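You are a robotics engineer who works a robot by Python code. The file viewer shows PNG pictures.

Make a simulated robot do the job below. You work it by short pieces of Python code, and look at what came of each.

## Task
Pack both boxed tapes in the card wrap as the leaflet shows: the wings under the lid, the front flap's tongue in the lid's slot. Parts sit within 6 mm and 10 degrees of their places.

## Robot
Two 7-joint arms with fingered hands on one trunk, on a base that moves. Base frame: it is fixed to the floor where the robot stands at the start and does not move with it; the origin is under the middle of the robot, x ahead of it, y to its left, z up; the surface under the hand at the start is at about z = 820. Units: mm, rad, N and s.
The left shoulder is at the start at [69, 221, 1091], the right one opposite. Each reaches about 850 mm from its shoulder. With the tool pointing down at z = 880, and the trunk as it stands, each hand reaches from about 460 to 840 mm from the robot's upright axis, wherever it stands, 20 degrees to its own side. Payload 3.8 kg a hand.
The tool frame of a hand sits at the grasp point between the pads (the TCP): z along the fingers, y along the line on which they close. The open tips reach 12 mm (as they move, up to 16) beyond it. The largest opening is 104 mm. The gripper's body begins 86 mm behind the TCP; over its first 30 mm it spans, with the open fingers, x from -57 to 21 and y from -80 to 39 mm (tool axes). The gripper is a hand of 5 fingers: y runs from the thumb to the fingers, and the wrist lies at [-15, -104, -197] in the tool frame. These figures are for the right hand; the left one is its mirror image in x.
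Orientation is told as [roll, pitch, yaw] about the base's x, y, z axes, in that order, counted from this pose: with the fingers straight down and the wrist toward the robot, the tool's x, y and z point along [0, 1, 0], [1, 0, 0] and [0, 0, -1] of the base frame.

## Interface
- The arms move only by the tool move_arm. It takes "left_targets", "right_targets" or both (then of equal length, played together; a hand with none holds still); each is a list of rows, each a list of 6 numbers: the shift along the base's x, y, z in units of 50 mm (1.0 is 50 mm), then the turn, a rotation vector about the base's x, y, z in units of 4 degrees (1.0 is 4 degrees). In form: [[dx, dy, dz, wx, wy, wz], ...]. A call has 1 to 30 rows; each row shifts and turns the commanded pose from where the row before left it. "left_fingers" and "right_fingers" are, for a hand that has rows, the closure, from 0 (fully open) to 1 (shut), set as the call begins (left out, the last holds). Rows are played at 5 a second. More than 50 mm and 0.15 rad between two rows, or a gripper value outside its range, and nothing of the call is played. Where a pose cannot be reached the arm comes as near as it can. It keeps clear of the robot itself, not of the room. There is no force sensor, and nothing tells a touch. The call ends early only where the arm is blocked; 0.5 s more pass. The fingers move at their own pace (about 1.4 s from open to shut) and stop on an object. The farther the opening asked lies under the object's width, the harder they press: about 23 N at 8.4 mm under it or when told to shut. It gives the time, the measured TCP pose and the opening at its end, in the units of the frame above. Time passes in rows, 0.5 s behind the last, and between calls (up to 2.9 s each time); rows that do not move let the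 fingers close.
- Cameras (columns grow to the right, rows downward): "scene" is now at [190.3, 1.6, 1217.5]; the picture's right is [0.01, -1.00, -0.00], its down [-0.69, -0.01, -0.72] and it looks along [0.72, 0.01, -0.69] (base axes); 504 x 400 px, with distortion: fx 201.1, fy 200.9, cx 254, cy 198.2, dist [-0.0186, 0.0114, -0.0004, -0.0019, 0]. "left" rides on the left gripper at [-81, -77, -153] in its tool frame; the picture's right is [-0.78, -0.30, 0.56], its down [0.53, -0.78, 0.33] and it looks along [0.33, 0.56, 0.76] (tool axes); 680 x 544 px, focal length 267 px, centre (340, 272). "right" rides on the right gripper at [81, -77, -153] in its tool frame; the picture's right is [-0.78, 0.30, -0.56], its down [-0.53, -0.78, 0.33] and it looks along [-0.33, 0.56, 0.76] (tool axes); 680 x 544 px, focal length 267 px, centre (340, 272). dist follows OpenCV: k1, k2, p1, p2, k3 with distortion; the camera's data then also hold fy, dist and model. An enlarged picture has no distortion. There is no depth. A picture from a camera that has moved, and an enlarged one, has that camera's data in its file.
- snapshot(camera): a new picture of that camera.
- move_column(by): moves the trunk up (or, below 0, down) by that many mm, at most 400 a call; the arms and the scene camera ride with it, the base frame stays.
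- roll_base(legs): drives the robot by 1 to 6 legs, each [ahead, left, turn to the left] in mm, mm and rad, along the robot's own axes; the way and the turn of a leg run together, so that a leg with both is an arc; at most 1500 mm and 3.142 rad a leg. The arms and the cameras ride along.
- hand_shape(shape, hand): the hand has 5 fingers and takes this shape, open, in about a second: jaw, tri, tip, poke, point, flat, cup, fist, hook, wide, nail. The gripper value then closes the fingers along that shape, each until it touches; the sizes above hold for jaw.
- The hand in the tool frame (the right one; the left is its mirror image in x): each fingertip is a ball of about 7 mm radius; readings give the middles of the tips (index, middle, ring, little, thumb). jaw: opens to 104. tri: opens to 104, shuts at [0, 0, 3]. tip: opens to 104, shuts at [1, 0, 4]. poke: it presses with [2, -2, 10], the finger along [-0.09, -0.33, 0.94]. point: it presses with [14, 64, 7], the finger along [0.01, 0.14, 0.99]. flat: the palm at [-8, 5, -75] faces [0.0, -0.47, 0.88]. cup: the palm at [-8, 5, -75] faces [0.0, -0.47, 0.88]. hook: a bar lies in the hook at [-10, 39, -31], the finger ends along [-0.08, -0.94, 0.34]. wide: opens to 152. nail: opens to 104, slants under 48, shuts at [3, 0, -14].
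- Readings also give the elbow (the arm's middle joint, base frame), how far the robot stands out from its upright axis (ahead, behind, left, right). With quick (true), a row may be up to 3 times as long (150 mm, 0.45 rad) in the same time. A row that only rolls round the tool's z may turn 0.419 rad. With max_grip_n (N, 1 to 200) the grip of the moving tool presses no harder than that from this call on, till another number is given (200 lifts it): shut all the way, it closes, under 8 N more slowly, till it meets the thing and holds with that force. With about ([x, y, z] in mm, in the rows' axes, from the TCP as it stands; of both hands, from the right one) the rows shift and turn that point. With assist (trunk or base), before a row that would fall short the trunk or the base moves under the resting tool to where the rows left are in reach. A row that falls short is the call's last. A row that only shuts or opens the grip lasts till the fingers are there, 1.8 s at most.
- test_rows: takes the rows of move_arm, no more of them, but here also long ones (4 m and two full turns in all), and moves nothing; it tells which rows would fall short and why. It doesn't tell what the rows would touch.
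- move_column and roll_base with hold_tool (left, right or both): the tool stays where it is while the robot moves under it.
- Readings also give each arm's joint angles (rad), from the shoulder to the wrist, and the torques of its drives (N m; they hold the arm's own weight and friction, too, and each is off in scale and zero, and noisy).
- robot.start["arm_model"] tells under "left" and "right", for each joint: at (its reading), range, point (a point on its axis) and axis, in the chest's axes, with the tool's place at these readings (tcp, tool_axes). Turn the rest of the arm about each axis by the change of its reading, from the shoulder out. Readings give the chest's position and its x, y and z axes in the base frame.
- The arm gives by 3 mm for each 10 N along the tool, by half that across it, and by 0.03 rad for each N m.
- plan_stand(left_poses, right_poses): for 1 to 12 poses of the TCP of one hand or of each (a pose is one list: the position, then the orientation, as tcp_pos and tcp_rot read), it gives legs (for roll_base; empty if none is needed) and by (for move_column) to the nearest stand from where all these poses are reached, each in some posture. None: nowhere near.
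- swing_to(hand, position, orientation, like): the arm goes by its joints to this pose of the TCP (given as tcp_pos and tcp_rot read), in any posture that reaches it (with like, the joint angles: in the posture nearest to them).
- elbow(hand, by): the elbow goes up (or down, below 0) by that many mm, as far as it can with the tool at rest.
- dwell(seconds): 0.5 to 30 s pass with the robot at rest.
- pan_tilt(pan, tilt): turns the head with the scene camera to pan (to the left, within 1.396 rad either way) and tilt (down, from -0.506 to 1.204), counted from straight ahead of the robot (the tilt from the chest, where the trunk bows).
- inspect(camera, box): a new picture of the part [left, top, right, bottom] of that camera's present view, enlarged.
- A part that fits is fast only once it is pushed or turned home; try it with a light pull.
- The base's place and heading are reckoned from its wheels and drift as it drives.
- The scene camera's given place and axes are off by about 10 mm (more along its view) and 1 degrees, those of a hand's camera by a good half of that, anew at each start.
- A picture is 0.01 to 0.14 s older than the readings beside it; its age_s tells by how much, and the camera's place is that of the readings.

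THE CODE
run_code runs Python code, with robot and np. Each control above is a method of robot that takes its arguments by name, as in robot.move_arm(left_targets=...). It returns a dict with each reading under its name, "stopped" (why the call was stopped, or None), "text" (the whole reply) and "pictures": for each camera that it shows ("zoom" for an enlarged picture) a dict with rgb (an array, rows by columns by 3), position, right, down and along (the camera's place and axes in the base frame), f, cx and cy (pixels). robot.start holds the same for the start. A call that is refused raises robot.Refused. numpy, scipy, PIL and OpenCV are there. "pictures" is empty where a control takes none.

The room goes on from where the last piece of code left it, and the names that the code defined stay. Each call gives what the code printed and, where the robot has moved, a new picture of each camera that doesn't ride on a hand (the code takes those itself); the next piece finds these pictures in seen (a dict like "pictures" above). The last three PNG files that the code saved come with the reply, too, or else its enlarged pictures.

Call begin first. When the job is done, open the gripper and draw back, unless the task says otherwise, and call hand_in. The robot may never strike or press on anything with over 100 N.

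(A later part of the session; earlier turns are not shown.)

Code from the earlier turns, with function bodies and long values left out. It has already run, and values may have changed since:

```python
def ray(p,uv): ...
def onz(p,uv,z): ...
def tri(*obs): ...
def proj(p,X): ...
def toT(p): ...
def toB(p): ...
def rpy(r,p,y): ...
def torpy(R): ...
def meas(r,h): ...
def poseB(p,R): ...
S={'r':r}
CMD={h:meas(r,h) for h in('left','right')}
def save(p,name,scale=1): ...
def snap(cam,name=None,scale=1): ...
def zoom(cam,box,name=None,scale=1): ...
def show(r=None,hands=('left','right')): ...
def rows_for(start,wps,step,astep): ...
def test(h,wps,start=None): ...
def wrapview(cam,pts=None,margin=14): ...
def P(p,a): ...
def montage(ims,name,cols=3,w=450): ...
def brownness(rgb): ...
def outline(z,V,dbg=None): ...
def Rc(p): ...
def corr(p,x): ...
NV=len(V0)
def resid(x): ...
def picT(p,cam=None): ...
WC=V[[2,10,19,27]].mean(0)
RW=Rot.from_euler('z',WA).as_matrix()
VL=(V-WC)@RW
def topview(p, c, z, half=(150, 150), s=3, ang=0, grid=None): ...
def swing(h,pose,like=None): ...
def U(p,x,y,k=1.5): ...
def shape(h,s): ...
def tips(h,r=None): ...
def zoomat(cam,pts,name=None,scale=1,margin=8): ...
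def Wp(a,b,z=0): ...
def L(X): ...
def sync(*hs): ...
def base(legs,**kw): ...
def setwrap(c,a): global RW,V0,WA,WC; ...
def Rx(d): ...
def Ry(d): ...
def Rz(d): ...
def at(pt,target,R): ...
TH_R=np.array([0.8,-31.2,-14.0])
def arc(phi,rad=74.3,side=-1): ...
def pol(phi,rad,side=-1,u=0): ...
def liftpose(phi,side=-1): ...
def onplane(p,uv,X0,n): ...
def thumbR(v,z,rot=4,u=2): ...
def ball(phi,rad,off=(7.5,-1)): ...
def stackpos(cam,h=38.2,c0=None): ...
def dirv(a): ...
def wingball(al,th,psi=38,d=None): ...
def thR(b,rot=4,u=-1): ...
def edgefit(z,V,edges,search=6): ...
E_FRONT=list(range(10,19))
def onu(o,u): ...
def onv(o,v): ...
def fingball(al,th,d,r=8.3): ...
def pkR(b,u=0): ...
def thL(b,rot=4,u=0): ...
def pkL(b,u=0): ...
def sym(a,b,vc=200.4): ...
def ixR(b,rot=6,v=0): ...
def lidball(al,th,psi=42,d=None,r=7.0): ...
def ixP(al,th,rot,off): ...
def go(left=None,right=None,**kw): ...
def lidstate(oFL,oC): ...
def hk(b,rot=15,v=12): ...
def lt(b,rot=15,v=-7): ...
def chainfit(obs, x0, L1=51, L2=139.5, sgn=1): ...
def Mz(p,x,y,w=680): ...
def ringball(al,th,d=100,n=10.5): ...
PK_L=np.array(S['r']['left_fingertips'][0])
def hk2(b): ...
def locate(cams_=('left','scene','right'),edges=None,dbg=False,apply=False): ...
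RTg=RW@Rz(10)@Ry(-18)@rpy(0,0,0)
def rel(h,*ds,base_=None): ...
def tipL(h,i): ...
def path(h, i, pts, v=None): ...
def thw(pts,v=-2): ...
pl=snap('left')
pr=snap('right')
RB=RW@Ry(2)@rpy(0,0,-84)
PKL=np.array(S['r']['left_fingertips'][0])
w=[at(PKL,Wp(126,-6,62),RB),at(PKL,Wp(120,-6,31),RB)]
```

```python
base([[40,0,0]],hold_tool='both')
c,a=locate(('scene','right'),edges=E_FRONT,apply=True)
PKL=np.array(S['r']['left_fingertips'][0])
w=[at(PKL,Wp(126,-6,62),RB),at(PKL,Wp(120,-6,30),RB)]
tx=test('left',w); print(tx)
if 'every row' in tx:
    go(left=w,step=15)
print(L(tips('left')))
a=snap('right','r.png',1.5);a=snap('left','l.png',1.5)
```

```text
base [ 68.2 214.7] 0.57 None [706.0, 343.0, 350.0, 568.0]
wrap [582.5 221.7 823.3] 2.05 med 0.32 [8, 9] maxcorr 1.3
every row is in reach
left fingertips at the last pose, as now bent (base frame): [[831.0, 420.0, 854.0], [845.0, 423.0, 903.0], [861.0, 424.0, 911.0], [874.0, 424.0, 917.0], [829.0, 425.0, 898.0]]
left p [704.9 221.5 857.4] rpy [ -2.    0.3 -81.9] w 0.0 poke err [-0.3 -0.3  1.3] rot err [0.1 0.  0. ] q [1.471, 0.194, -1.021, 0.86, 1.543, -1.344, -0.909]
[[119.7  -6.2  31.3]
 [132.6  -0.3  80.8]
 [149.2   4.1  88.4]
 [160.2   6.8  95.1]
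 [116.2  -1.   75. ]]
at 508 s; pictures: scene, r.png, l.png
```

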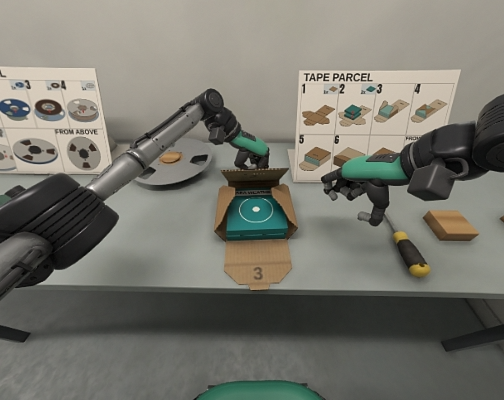

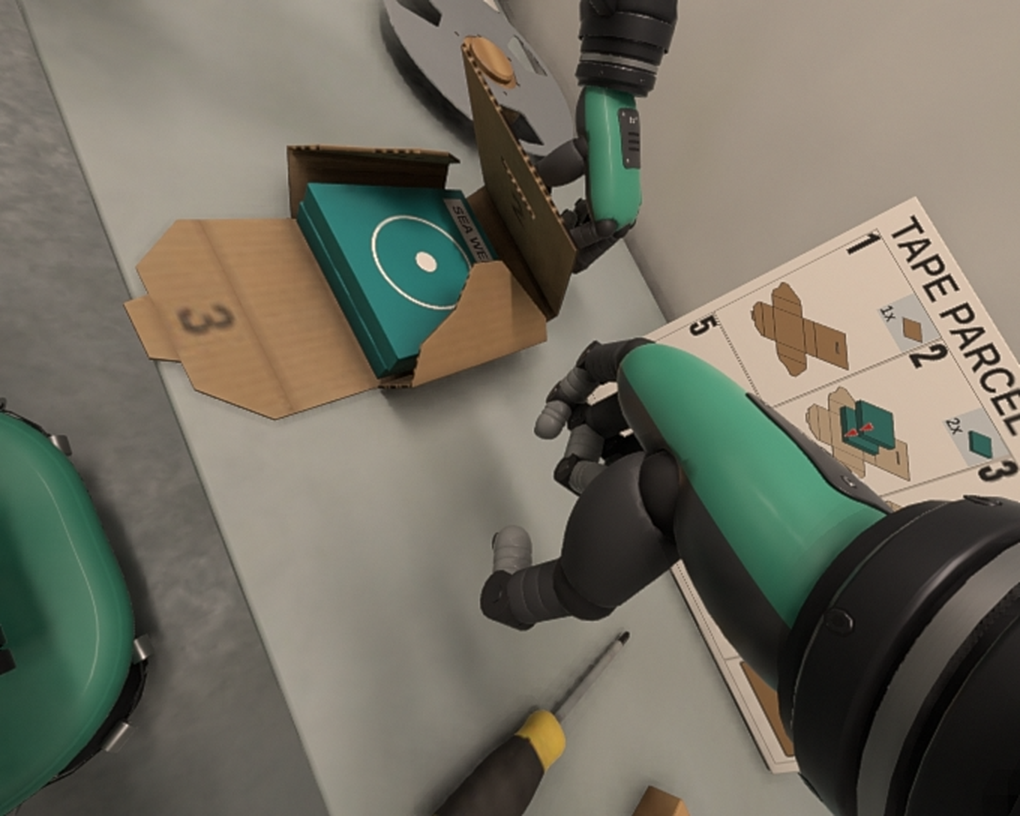

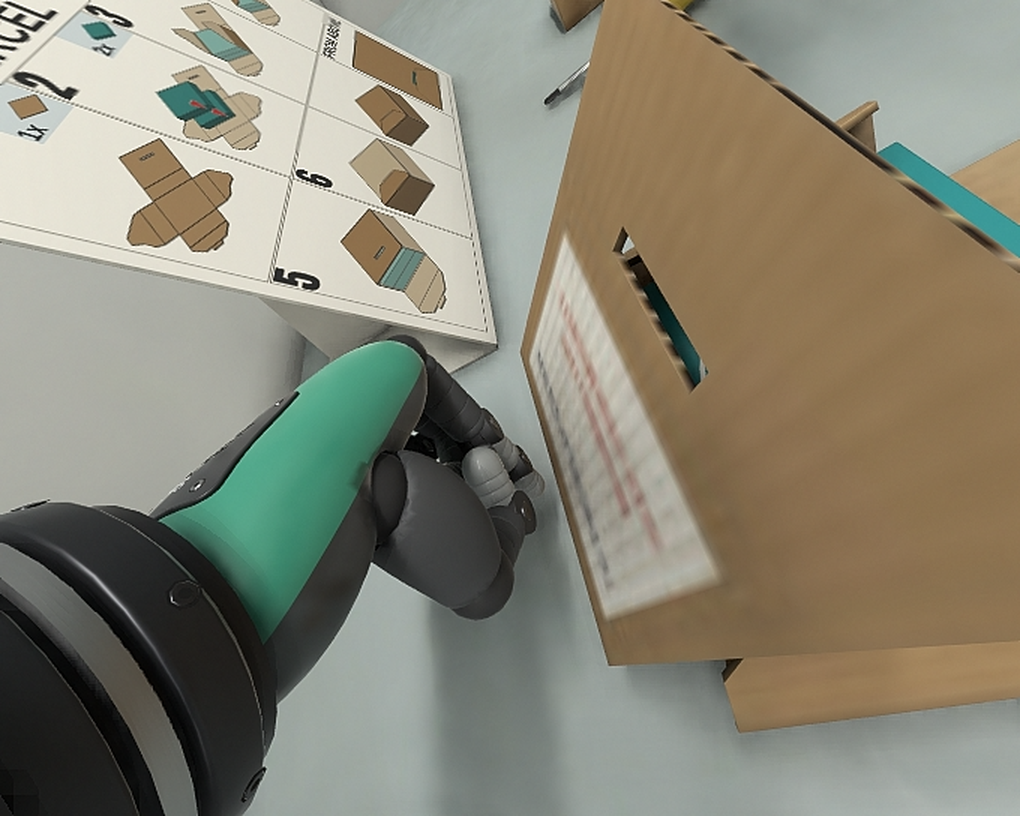

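```python
go(left=rel('left',[-22,-2,0]),step=4)
c,a=locate(('scene','right'),edges=E_FRONT,apply=True)
a=snap('right','r.png',1.5);a=snap('left','l.png',1.5)
```

```text
left p [683.2 219.9 856. ] rpy [ -2.    0.3 -81.9] w 0.0 poke err [ 0.   0.8 -0.1] rot err [0.1 0.  0. ] q [1.422, 0.269, -1.021, 1.044, 1.525, -1.333, -0.812]
wrap [577.7 221.6 823.4] 1.45 med 0.3 [6, 9] maxcorr 2.1
at 510 s; pictures: scene, r.png, l.png
```

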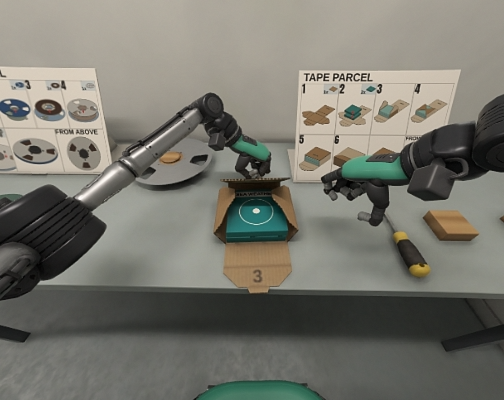

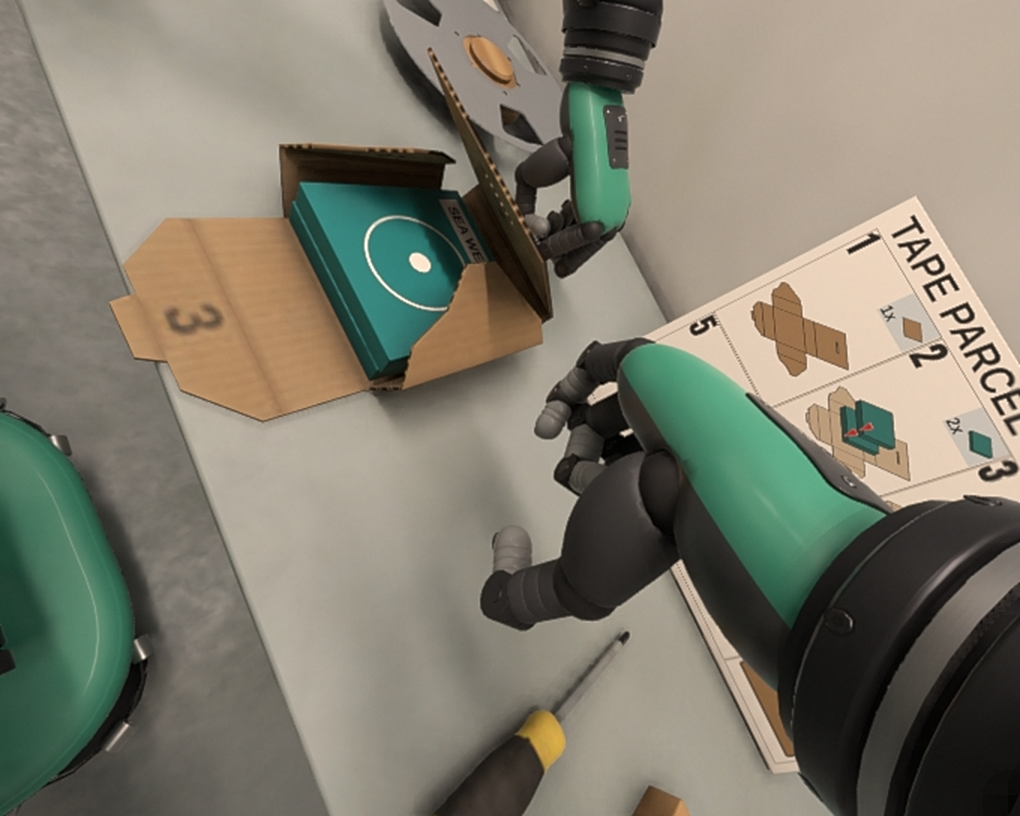

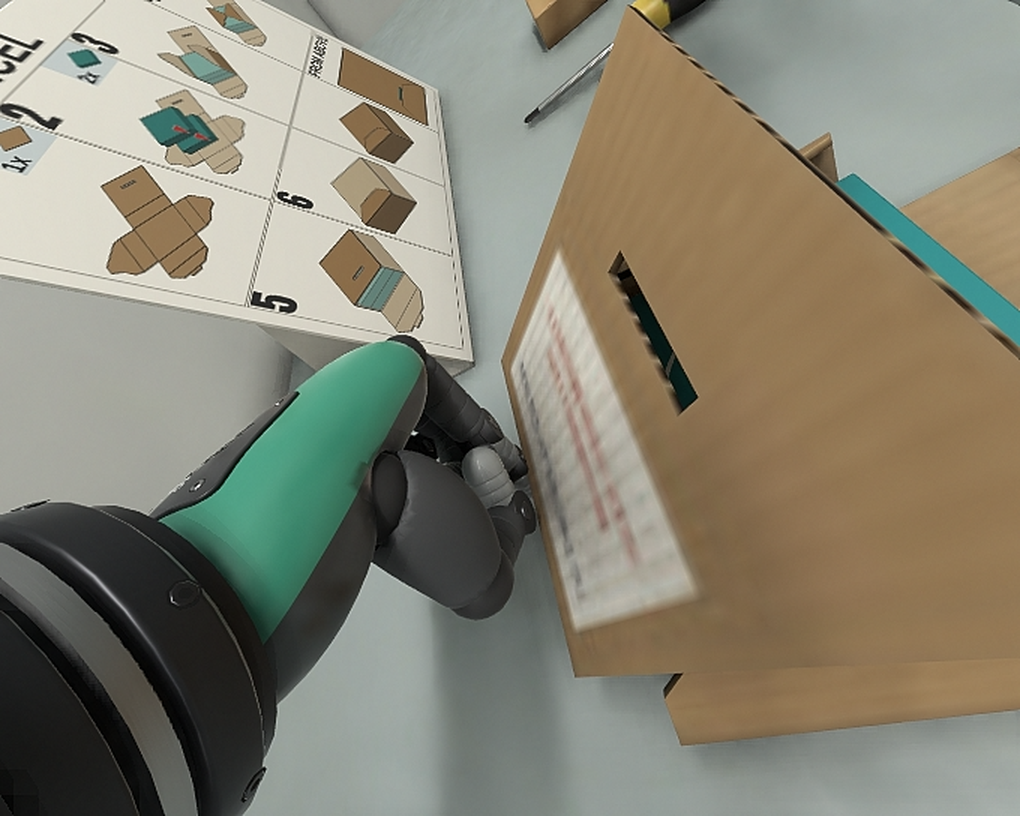

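```python
go(left=rel('left',[-19,-3,0]),step=4,quiet=True)
go(left=rel('left',[14,0,0]),step=3,quiet=True)
setwrap(WC+np.array([-18,-1,0]),np.radians(0.3))
go(left=rel('left',[14,0,0],[5,20,35],[0,120,20],[-120,60,30]),quiet=True)
c,a=locate(('scene','right'),edges=E_FRONT,apply=True)
base([[-110,0,0]],hold_tool='right')
c,a=locate(('scene','right','left'),edges=E_FRONT,apply=True,dbg=True)
show()
a=snap('right','r.png',1.5);a=snap('left','l.png',1.5)
```

```text
wrap [562.1 220.7 823.3] -0.15 med 0.29 [4, 9] maxcorr 2.0
base [-40.  211.9] 0.74 None [608.0, 366.0, 522.0, 535.0]
wrap [560.2 220.7 823.1] 0.02 med 0.51 [4, 9, 9] maxcorr 4.4
left p [467.5 410.2 942. ] rpy [ -2.2   0.3 -81.9] w 0.0 poke err [0. 0. 0.] rot err [0. 0. 0.] q [1.293, 0.941, -0.805, 1.684, 1.805, -1.525, -0.756]
right p [511.   49.9 931.2] rpy [ 0.  -0.1 37.3] w 46.3 nail err [0. 0. 0.] rot err [0. 0. 0.] q [1.682, 1.073, -1.361, 1.909, 1.442, -1.068, 0.216]
at 519 s; pictures: scene, a.png, r.png, l.png
```

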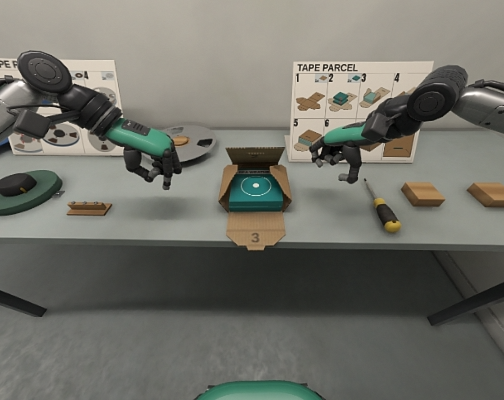

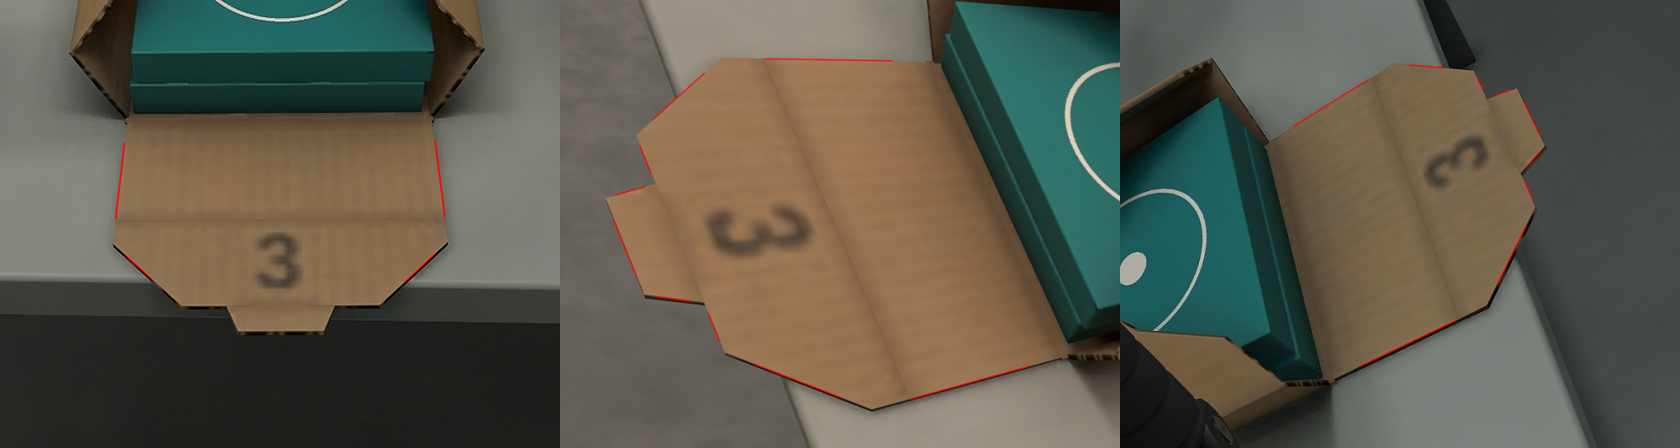

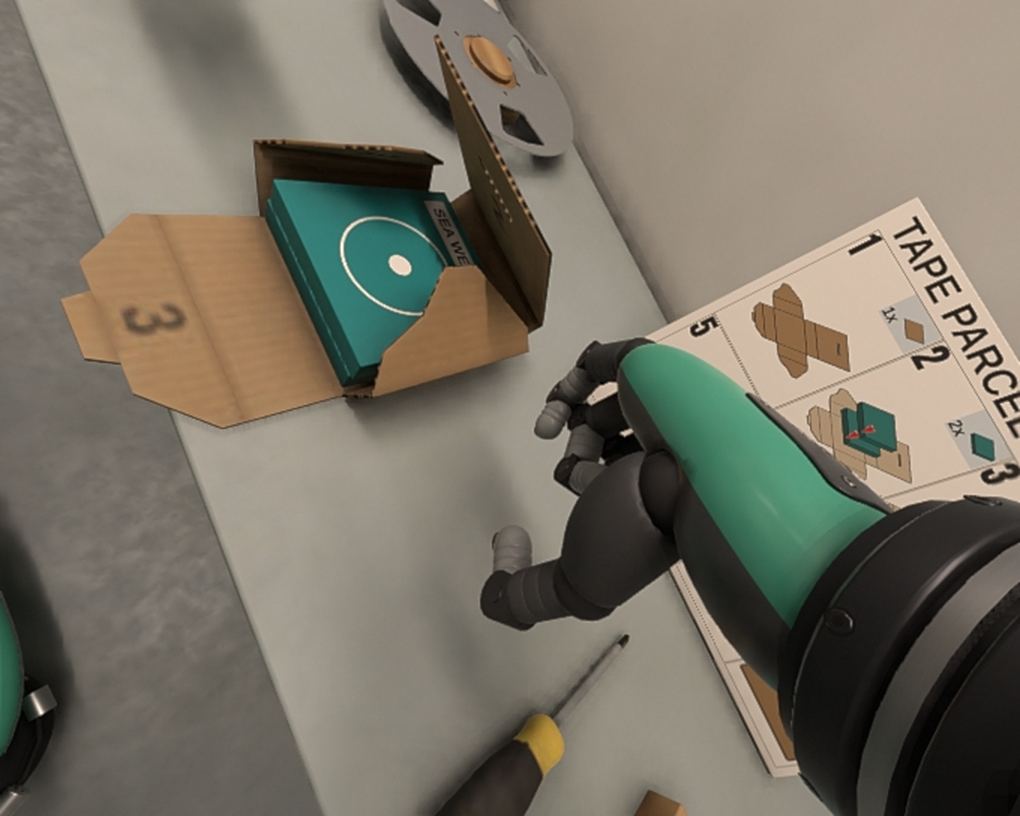

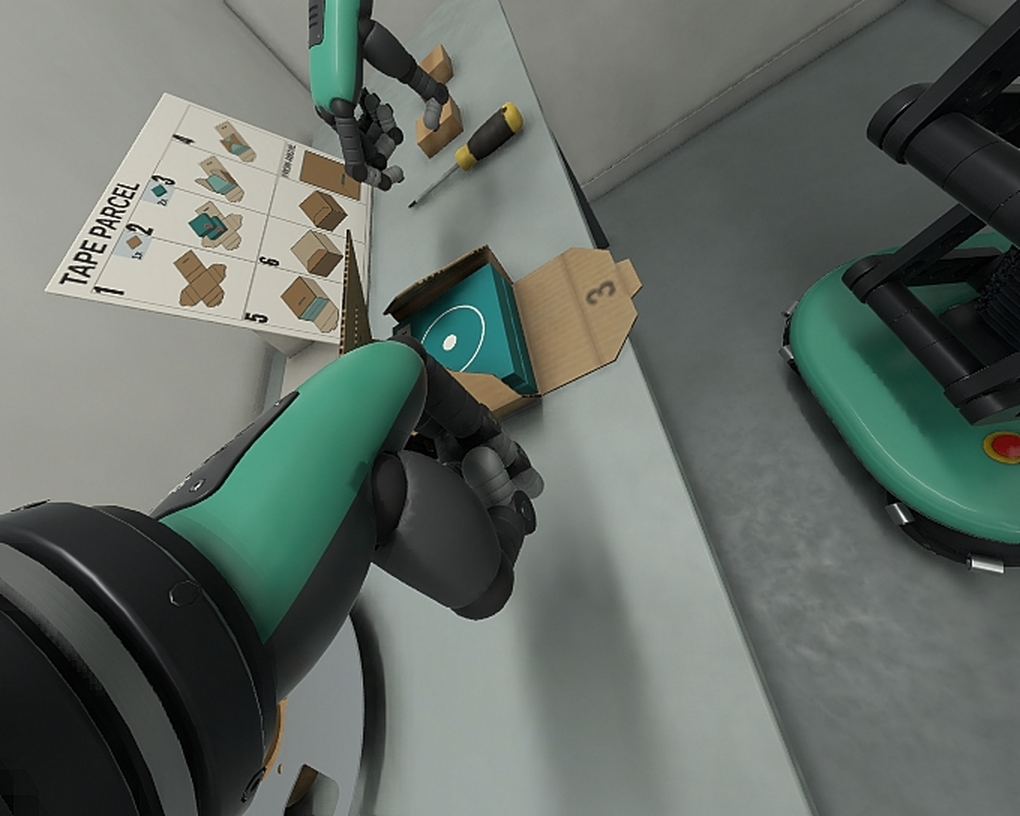

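```python
print(E_FRONT,[VL[e][:2].round(0).tolist() for e in E_FRONT])
E_FLAP=[e for e in E_FRONT if min(VL[e][0],VL[(e+1)%NV][0])>-172]
print(E_FLAP)
base([[-35,0,0]],hold_tool='right')
c,a=locate(('scene','right','left'),edges=E_FLAP,apply=True)
go(left=rel('left',[-10,20,0]),quiet=True)
shape('left','point'); sync()
PT_L=np.array(S['r']['left_fingertips'][0])
RP=RW@Rx(-10)@rpy(0,0,-85)
RTg=RW@Rz(8)@Ry(-26)@rpy(0,0,0)
wr=[at(TH_R,Wp(-190,-90,60),RW@Rz(20)@Ry(-15)@rpy(0,0,0)),at(TH_R,Wp(-205,-3,20),RTg)]
wl=[at(PT_L,Wp(-144,70,60),RP),at(PT_L,Wp(-144,34,14),RP)]
print(test('right',wr+[at(TH_R,Wp(-195,-3,-14),RTg)])); print(test('left',wl))
```

```text
[10, 11, 12, 13, 14, 15, 16, 17, 18] [[-68.0, -71.0], [-137.0, -71.0], [-167.0, -40.0], [-167.0, -22.0], [-180.0, -17.0], [-180.0, 17.0], [-167.0, 22.0], [-167.0, 40.0], [-137.0, 71.0]]
[10, 11, 12, 16, 17, 18]
base [-74.  213.6] 0.63 None [644.0, 344.0, 523.0, 519.0]
wrap [560.4 220.7 823.2] -0.08 med 0.13 [4, 6, 4] maxcorr 1.9
left point 0.0 [[-14.4, 64.3, -1.6], [10.8, -7.6, -52.1], [24.3, -9.6, -60.2], [36.8, -11.1, -62.5], [-18.9, 31.8, -26.0]]
every row is in reach
right fingertips at the last pose, as now bent (base frame): [[558.0, 493.0, 836.0], [512.0, 488.0, 851.0], [504.0, 473.0, 857.0], [499.0, 462.0, 863.0], [504.0, 499.0, 810.0]]
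every row is in reach
left fingertips at the last pose, as now bent (base frame): [[561.0, 522.0, 836.0], [598.0, 597.0, 873.0], [614.0, 598.0, 881.0], [626.0, 598.0, 882.0], [562.0, 559.0, 855.0]]
at 523 s; pictures: scene, 1106_zoom.png, 1108_zoom.png, 1110_zoom.png
```

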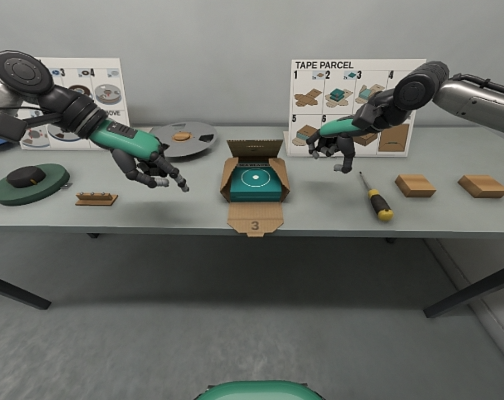

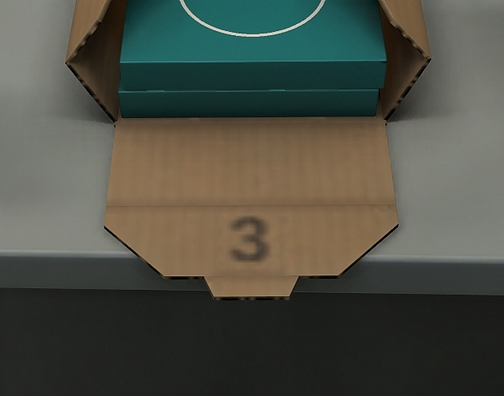

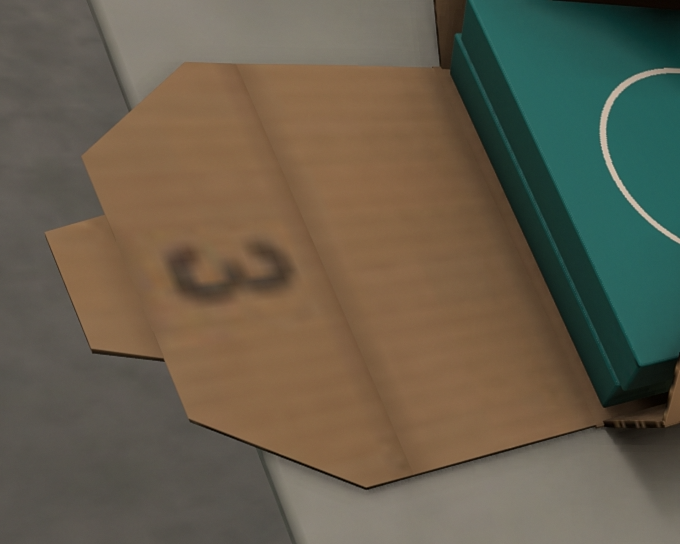

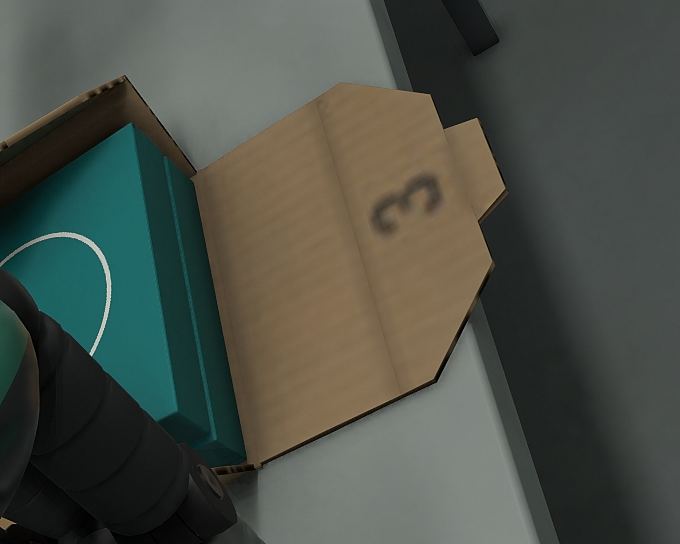

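```python
go(left=wl,quiet=True); sync('left')
t=tipL('left',0); print(t)
go(left=rel('left',np.array([-145,33,1.5])-t),step=4)
print(tipL('left',0),S['r']['left_fingertips'][0])
go(right=wr,quiet=True); sync('right')
off=CMD['right'][0]-tips('right')[4]
go(right=thw([(-197,-12),(-186,-13),(-178.5,-12)],v=-2),step=8)
print(L(tips('right')[[0,4]]))
ZT=[Wp(-205,-30,-20),Wp(-205,30,30),Wp(-140,30,-10),Wp(-140,-30,30)]
z3=zoomat('left',ZT); z4=zoomat('right',ZT); montage([z3,z4],'m.png',cols=2,w=680)
```

```text
[-143.5   34.9   13.5]
left p [422.4 318.2 815.7] rpy [ -1.  -10.5 -85. ] w 96.2 point err [-0.5  1.1  2. ] rot err [-0.7 -0.  -0.5] q [1.012, 0.833, -0.876, 1.714, 1.738, -1.164, -0.911]
[-145.8   34.4    4.9] [-13.2, 63.2, -0.6]
right p [416.4 222.3 811.5] rpy [  0.1 -25.9   7.9] w 46.3 nail err [ 0.3  0.1 -0.4] rot err [-0.1  0.1  0. ] q [1.285, 0.599, -1.625, 2.162, -0.047, -1.449, 1.559]
[[-123.     5.7   13.7]
 [-178.2   -1.9  -12.3]]
at 531 s; pictures: scene, m.png
```

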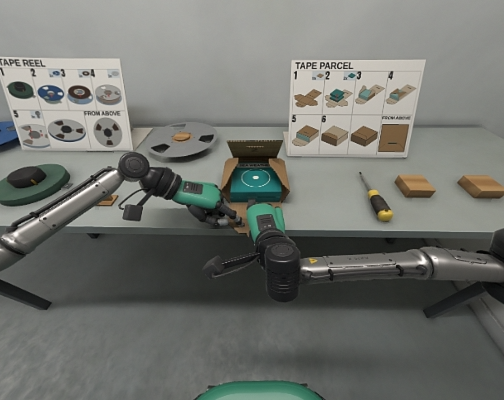

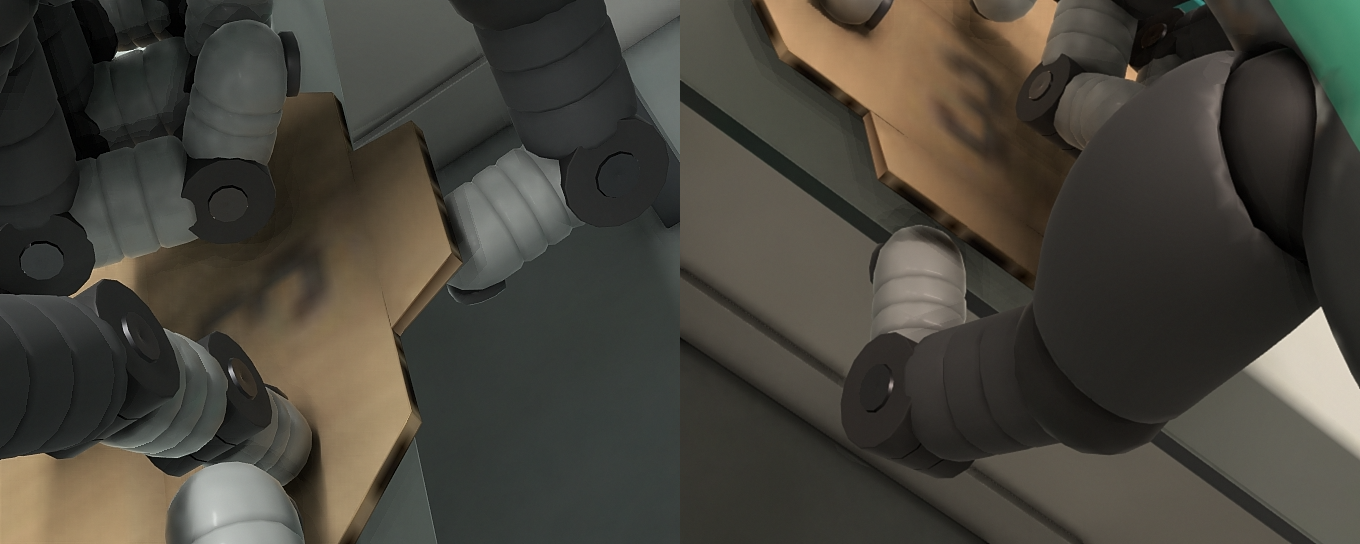

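```python
go(left=rel('left',[0,0,-2]),quiet=True)
go(right=thw([(-178.3,-4),(-178,2)]),step=2.5)
print(L(tips('right')[[0,4]]),tipL('left',0))
z1=zoomat('left',ZT); z2=zoomat('right',ZT)
go(right=thw([(-176.8,5),(-174.5,7.3)]),step=2)
print(L(tips('right')[[0,4]]),tipL('left',0))
z3=zoomat('left',ZT); z4=zoomat('right',ZT)
montage([z1,z2,z3,z4],'m.png',cols=2,w=680)
```

```text
right p [414.7 224.3 823.7] rpy [  0.1 -26.1   8. ] w 46.2 nail err [-1.9  2.2 -2.2] rot err [-0.  -0.1  0.1] q [1.314, 0.6, -1.616, 2.187, -0.019, -1.47, 1.552]
[[-124.8    7.8   26. ]
 [-179.9    0.1   -0.2]] [-144.2   32.9    6.6]
right p [418.5 223.3 828.1] rpy [  0.2 -26.2   8. ] w 46.3 nail err [-1.6  1.2 -3.1] rot err [ 0.  -0.2  0.1] q [1.321, 0.6, -1.602, 2.185, -0.005, -1.468, 1.541]
[[-121.     6.8   30.4]
 [-176.1   -0.9    4.1]] [-143.9   33.6    6.5]
at 535 s; pictures: scene, m.png
```

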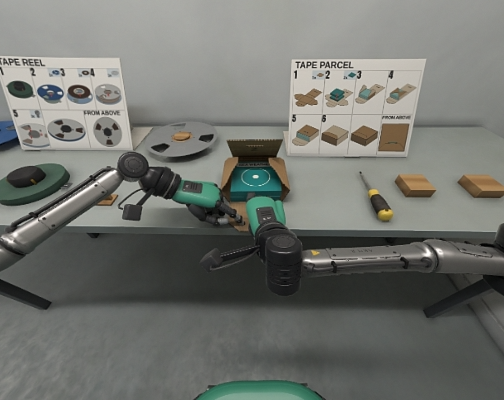

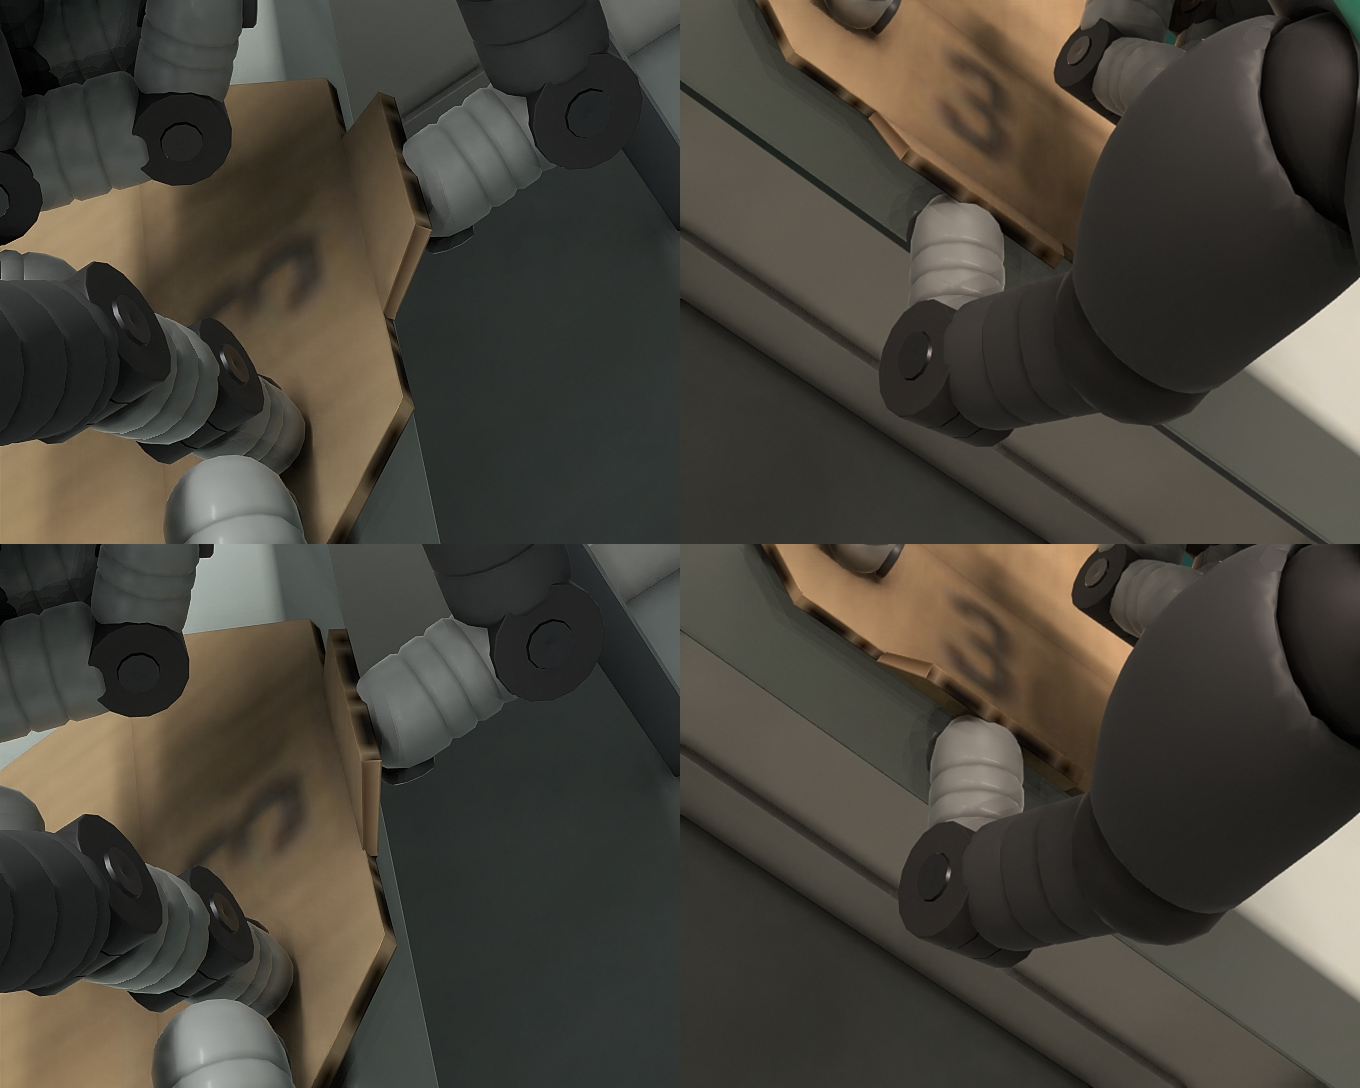

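```python
def tong(z3,z4,n3,n4,t3,t4,k=1):
    A,e1=tri(U(z3,*n3,k),U(z4,*n4,k)); B,e2=tri(U(z3,*t3,k),U(z4,*t4,k)); A=L(A);B=L(B); d=B-A
    print('notch',A,'tip',B,e1,e2,'phi',np.degrees(np.arctan2(d[2],-d[0])).round(1),'len',np.hypot(d[0],d[2]).round(1))
tong(z3,z4,(364,306),(201,110),(362,218),(256,120))
save(z3,'z1.png',1.5); save(z4,'z2.png',1.5)
```

```text
notch [-167.6   21.4    3.4] tip [-173.8   15.9   12.8] [1.1 1.1] [0.4 0.4] phi 56.8 len 11.2
at 535 s; pictures: z1.png, z2.png
```

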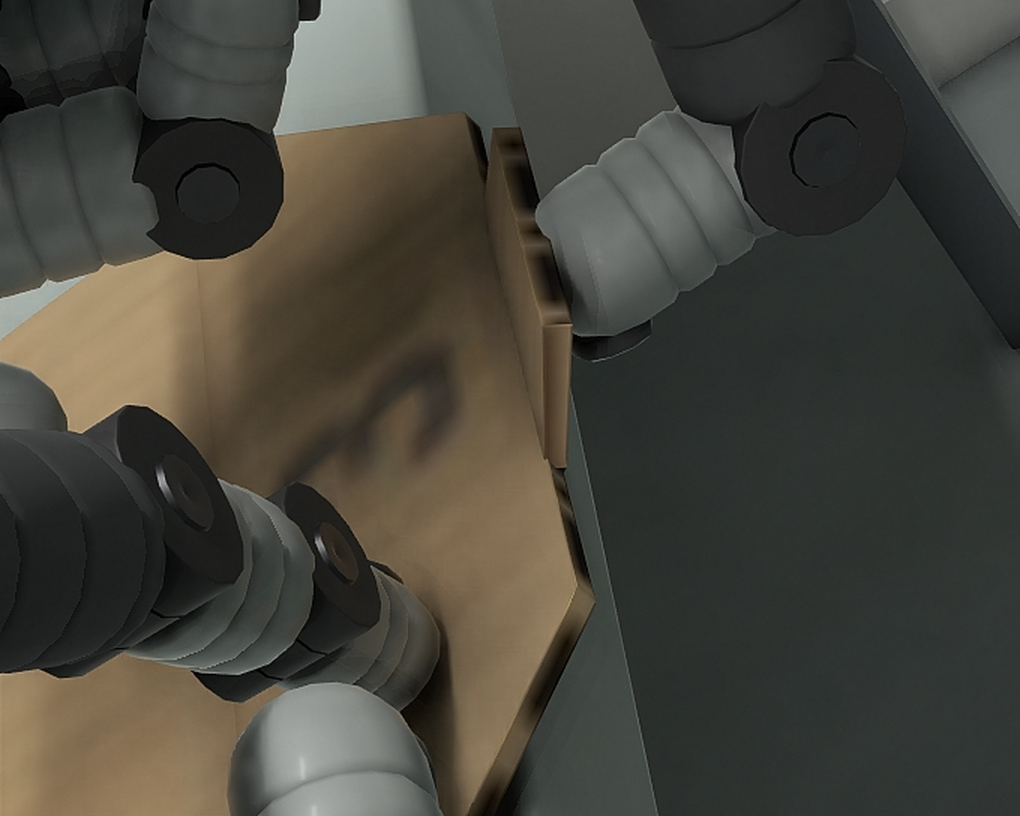

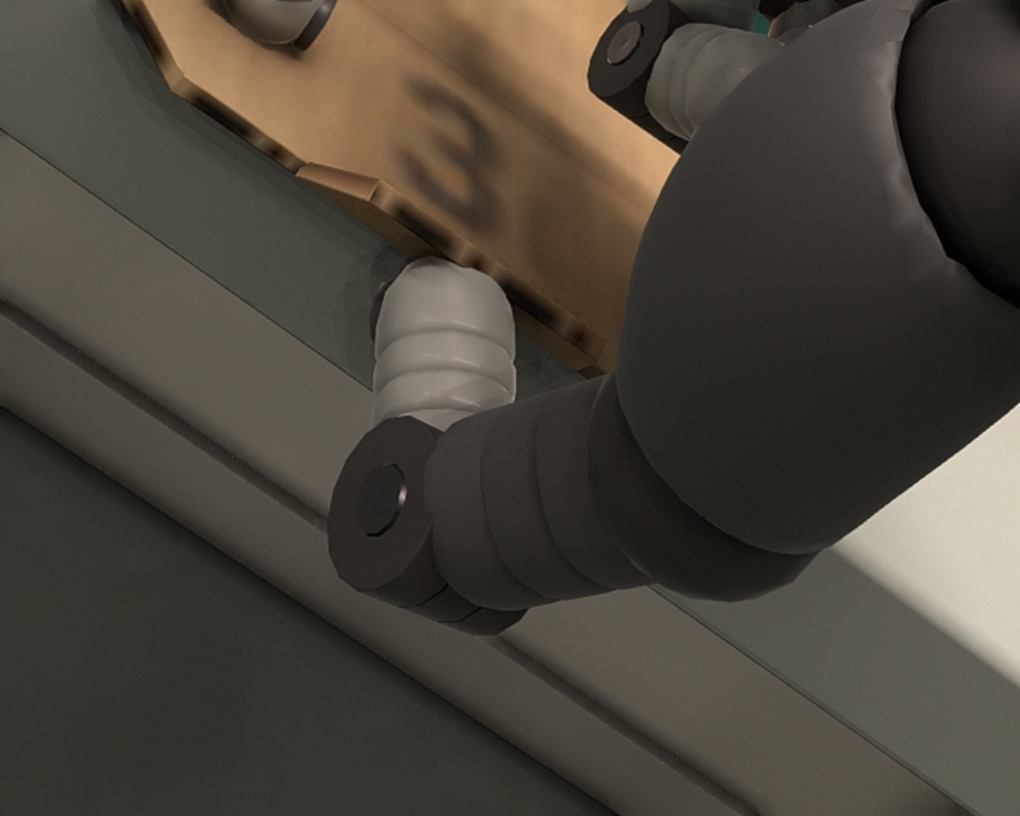

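```python
go(left=rel('left',[0,0,-1.5]),quiet=True)
go(right=thw([(-174,11),(-171,13)]),step=2)
print(L(tips('right')[[0,4]]),tipL('left',0))
z1=zoomat('left',ZT); z2=zoomat('right',ZT)
go(right=thw([(-167.5,13.5)]),step=2)
print(L(tips('right')[[0,4]]),tipL('left',0))
z3=zoomat('left',ZT); z4=zoomat('right',ZT)
montage([z1,z2,z3,z4],'m.png',cols=2,w=680)
```

```text
right p [420.5 224.  833.9] rpy [  0.1 -26.1   8.1] w 46.7 nail err [-3.1  1.9 -3. ] rot err [-0.  -0.1  0.2] q [1.328, 0.602, -1.59, 2.185, 0.014, -1.464, 1.529]
[[-119.     7.5   36.2]
 [-175.    -1.6    9.5]] [-144.    30.9    4.9]
right p [423.  222.1 834. ] rpy [  0.1 -26.    8.1] w 46.6 nail err [-4.1 -0.1 -3.4] rot err [-0.1  0.   0.3] q [1.328, 0.602, -1.587, 2.178, 0.017, -1.459, 1.525]
[[-116.5    5.6   36.3]
 [-171.4   -4.2    9. ]] [-142.    32.1    5.9]
at 537 s; pictures: scene, m.png
```

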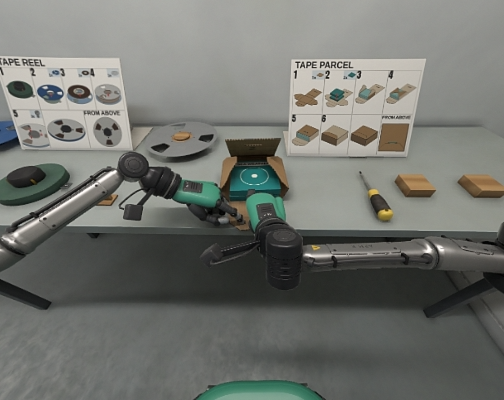

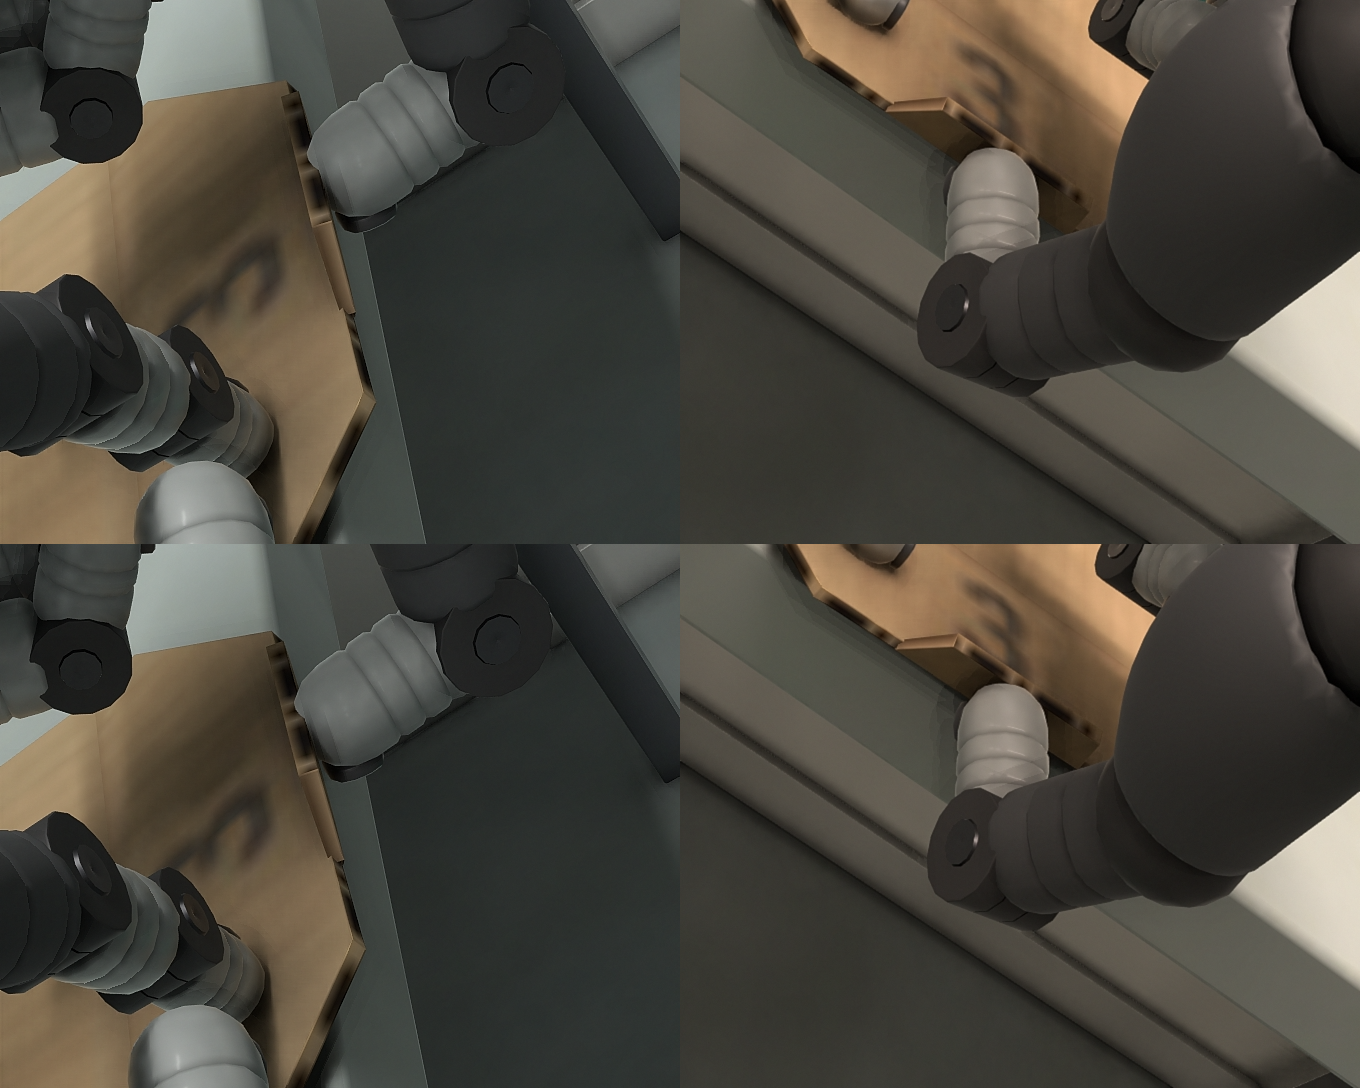

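```python
tong(z1,z2,(342,310),(212,103),(312,225),(268,97))
tong(z3,z4,(331,314),(222,99),(301,230),(280,90))
print(S['r']['right_joint torques'],S['r']['right_fingertips'])
c,a=locate(('scene','right','left'),edges=E_FLAP)
a=snap('scene','s.png',2)
```

```text
notch [-164.6   20.3    3.9] tip [-167.9   15.4   15.1] [1. 1.] [1. 1.] phi 73.5 len 11.7
notch [-162.4   18.6    3.6] tip [-165.6   13.9   15.1] [0.5 0.5] [0.1 0.1] phi 74.6 len 12.0
[18.34, -1.84, 11.98, 3.3, -2.79, 0.74, -0.04] [[1.4, 30.3, -13.5], [-8.6, -3.7, -46.2], [-24.9, -7.3, -55.1], [-35.3, -8.9, -62.4], [-0.5, -31.7, -13.4]]
wrap [560.4 222.9 823.4] -0.19 med 0.0 [0, 0, 1] maxcorr 0.0
at 537 s; pictures: s.png
```

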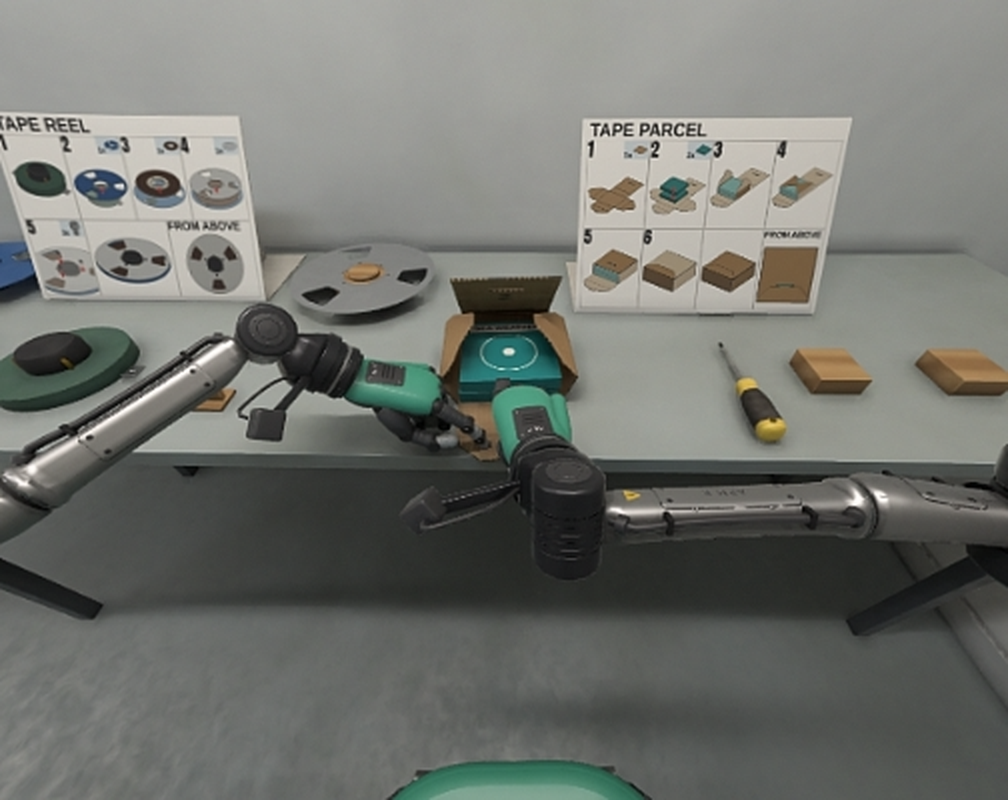

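```python
go(right=rel('right',[-9,0,-3],[-6,0,-1]),step=1.5,quiet=True)
go(right=rel('right',[-10,0,8]),step=6,quiet=True)
sync('right')
RT2=RW@Rz(8)@Ry(-2)@rpy(0,0,0)
tb=np.array(S['r']['right_fingertips'][4])
go(right=[at(tb,Wp(-190,0,13),RT2)],step=10)
print(L(tips('right')[[0,4]]),tipL('left',0))
z3=zoomat('left',ZT); z4=zoomat('right',ZT)
montage([z3,z4],'m.png',cols=2,w=680)
```

```text
right p [399.7 224.5 823.1] rpy [-0.1 -2.   7.8] w 46.5 nail err [-1.4 -0.2  0.5] rot err [-0.1 -0.  -0.1] q [1.363, 0.539, -1.421, 2.073, 0.564, -1.525, 1.34]
[[-131.4    9.1   14.5]
 [-191.4   -0.1   13.5]] [-143.7   33.     5.2]
at 543 s; pictures: scene, m.png
```

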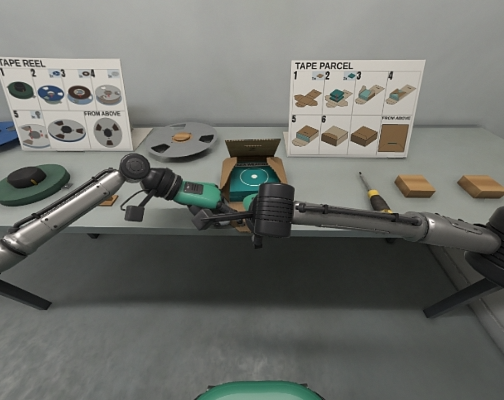

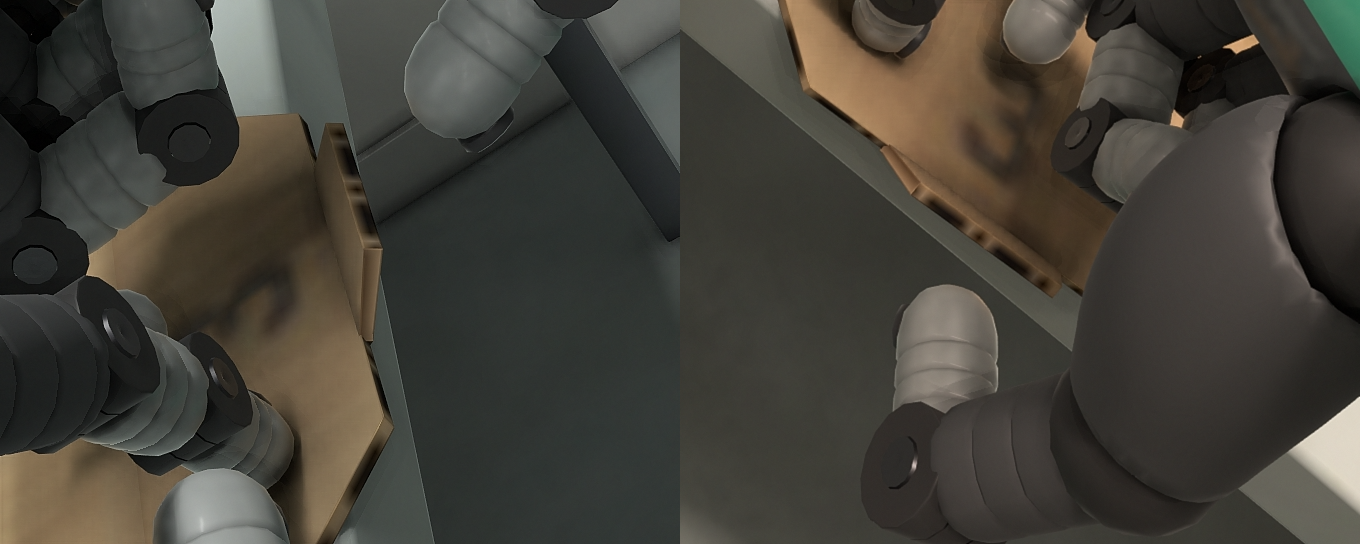

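```python
tong(z3,z4,(362,336),(206,146),(366,249),(237,184))
for n,a,b in [('shoulder',(381,415),(129,86)),('notchR',(316,160),(386,283))]:
    X,e=tri(U(z3,*a,1),U(z4,*b,1)); print(n,L(X),e)
print(L(tri(U(z3,455,88,1),U(z4,267,335,1))[0]))
```

```text
notch [-162.8   18.1   -2.8] tip [-170.3   13.1    6.1] [0.1 0.1] [0.1 0.1] phi 50.1 len 11.6
shoulder [-163.7   36.6   -1.7] [0. 0.]
notchR [-161.7  -27.9   -2.5] [0. 0.]
[-191.    -1.3   10.6]
at 543 s; pictures: none, as the robot has not moved
```

```python
sync('right')
def thp(pts,v=-4): return [at(tb,Wp(q[0],v,q[1]),RW@Rz(8)@Ry(q[2])@rpy(0,0,0)) for q in pts]
go(right=thp([(-186,3,-10),(-176.5,2,-10)]),step=5,quiet=True)
print(L(tips('right')[[0,4]]))
go(right=thp([(-173.3,7,-5),(-169.5,10.5,0)]),step=1.6,astep=0.03)
print(L(tips('right')[[0,4]]),tipL('left',0))
z1=zoomat('left',ZT); z2=zoomat('right',ZT)
go(right=thp([(-166.5,12,1.5)]),step=1.6,astep=0.03)
print(L(tips('right')[[0,4]]),tipL('left',0))
z3=zoomat('left',ZT); z4=zoomat('right',ZT)
montage([z1,z2,z3,z4],'m.png',cols=2,w=680)
```

```text
[[-119.     5.    11.3]
 [-178.3   -4.2    1.8]]
right p [419.9 222.6 819.5] rpy [-0.1 -0.3  8. ] w 47.6 nail err [-1.2  2.   0.4] rot err [-0.  -0.3  0. ] q [1.379, 0.532, -1.41, 1.991, 0.616, -1.477, 1.286]
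[[-110.8    7.4   10. ]
 [-172.1   -3.    10.1]] [-143.6   31.4    3.7]
right p [422.3 222.1 822. ] rpy [0.2 1.3 8. ] w 45.9 nail err [-1.4  1.5  2.2] rot err [ 0.3 -0.2  0. ] q [1.382, 0.524, -1.396, 1.967, 0.654, -1.478, 1.265]
[[-108.     6.8   11.7]
 [-169.2   -2.4   14.3]] [-143.5   31.7    4. ]
at 547 s; pictures: scene, m.png
```

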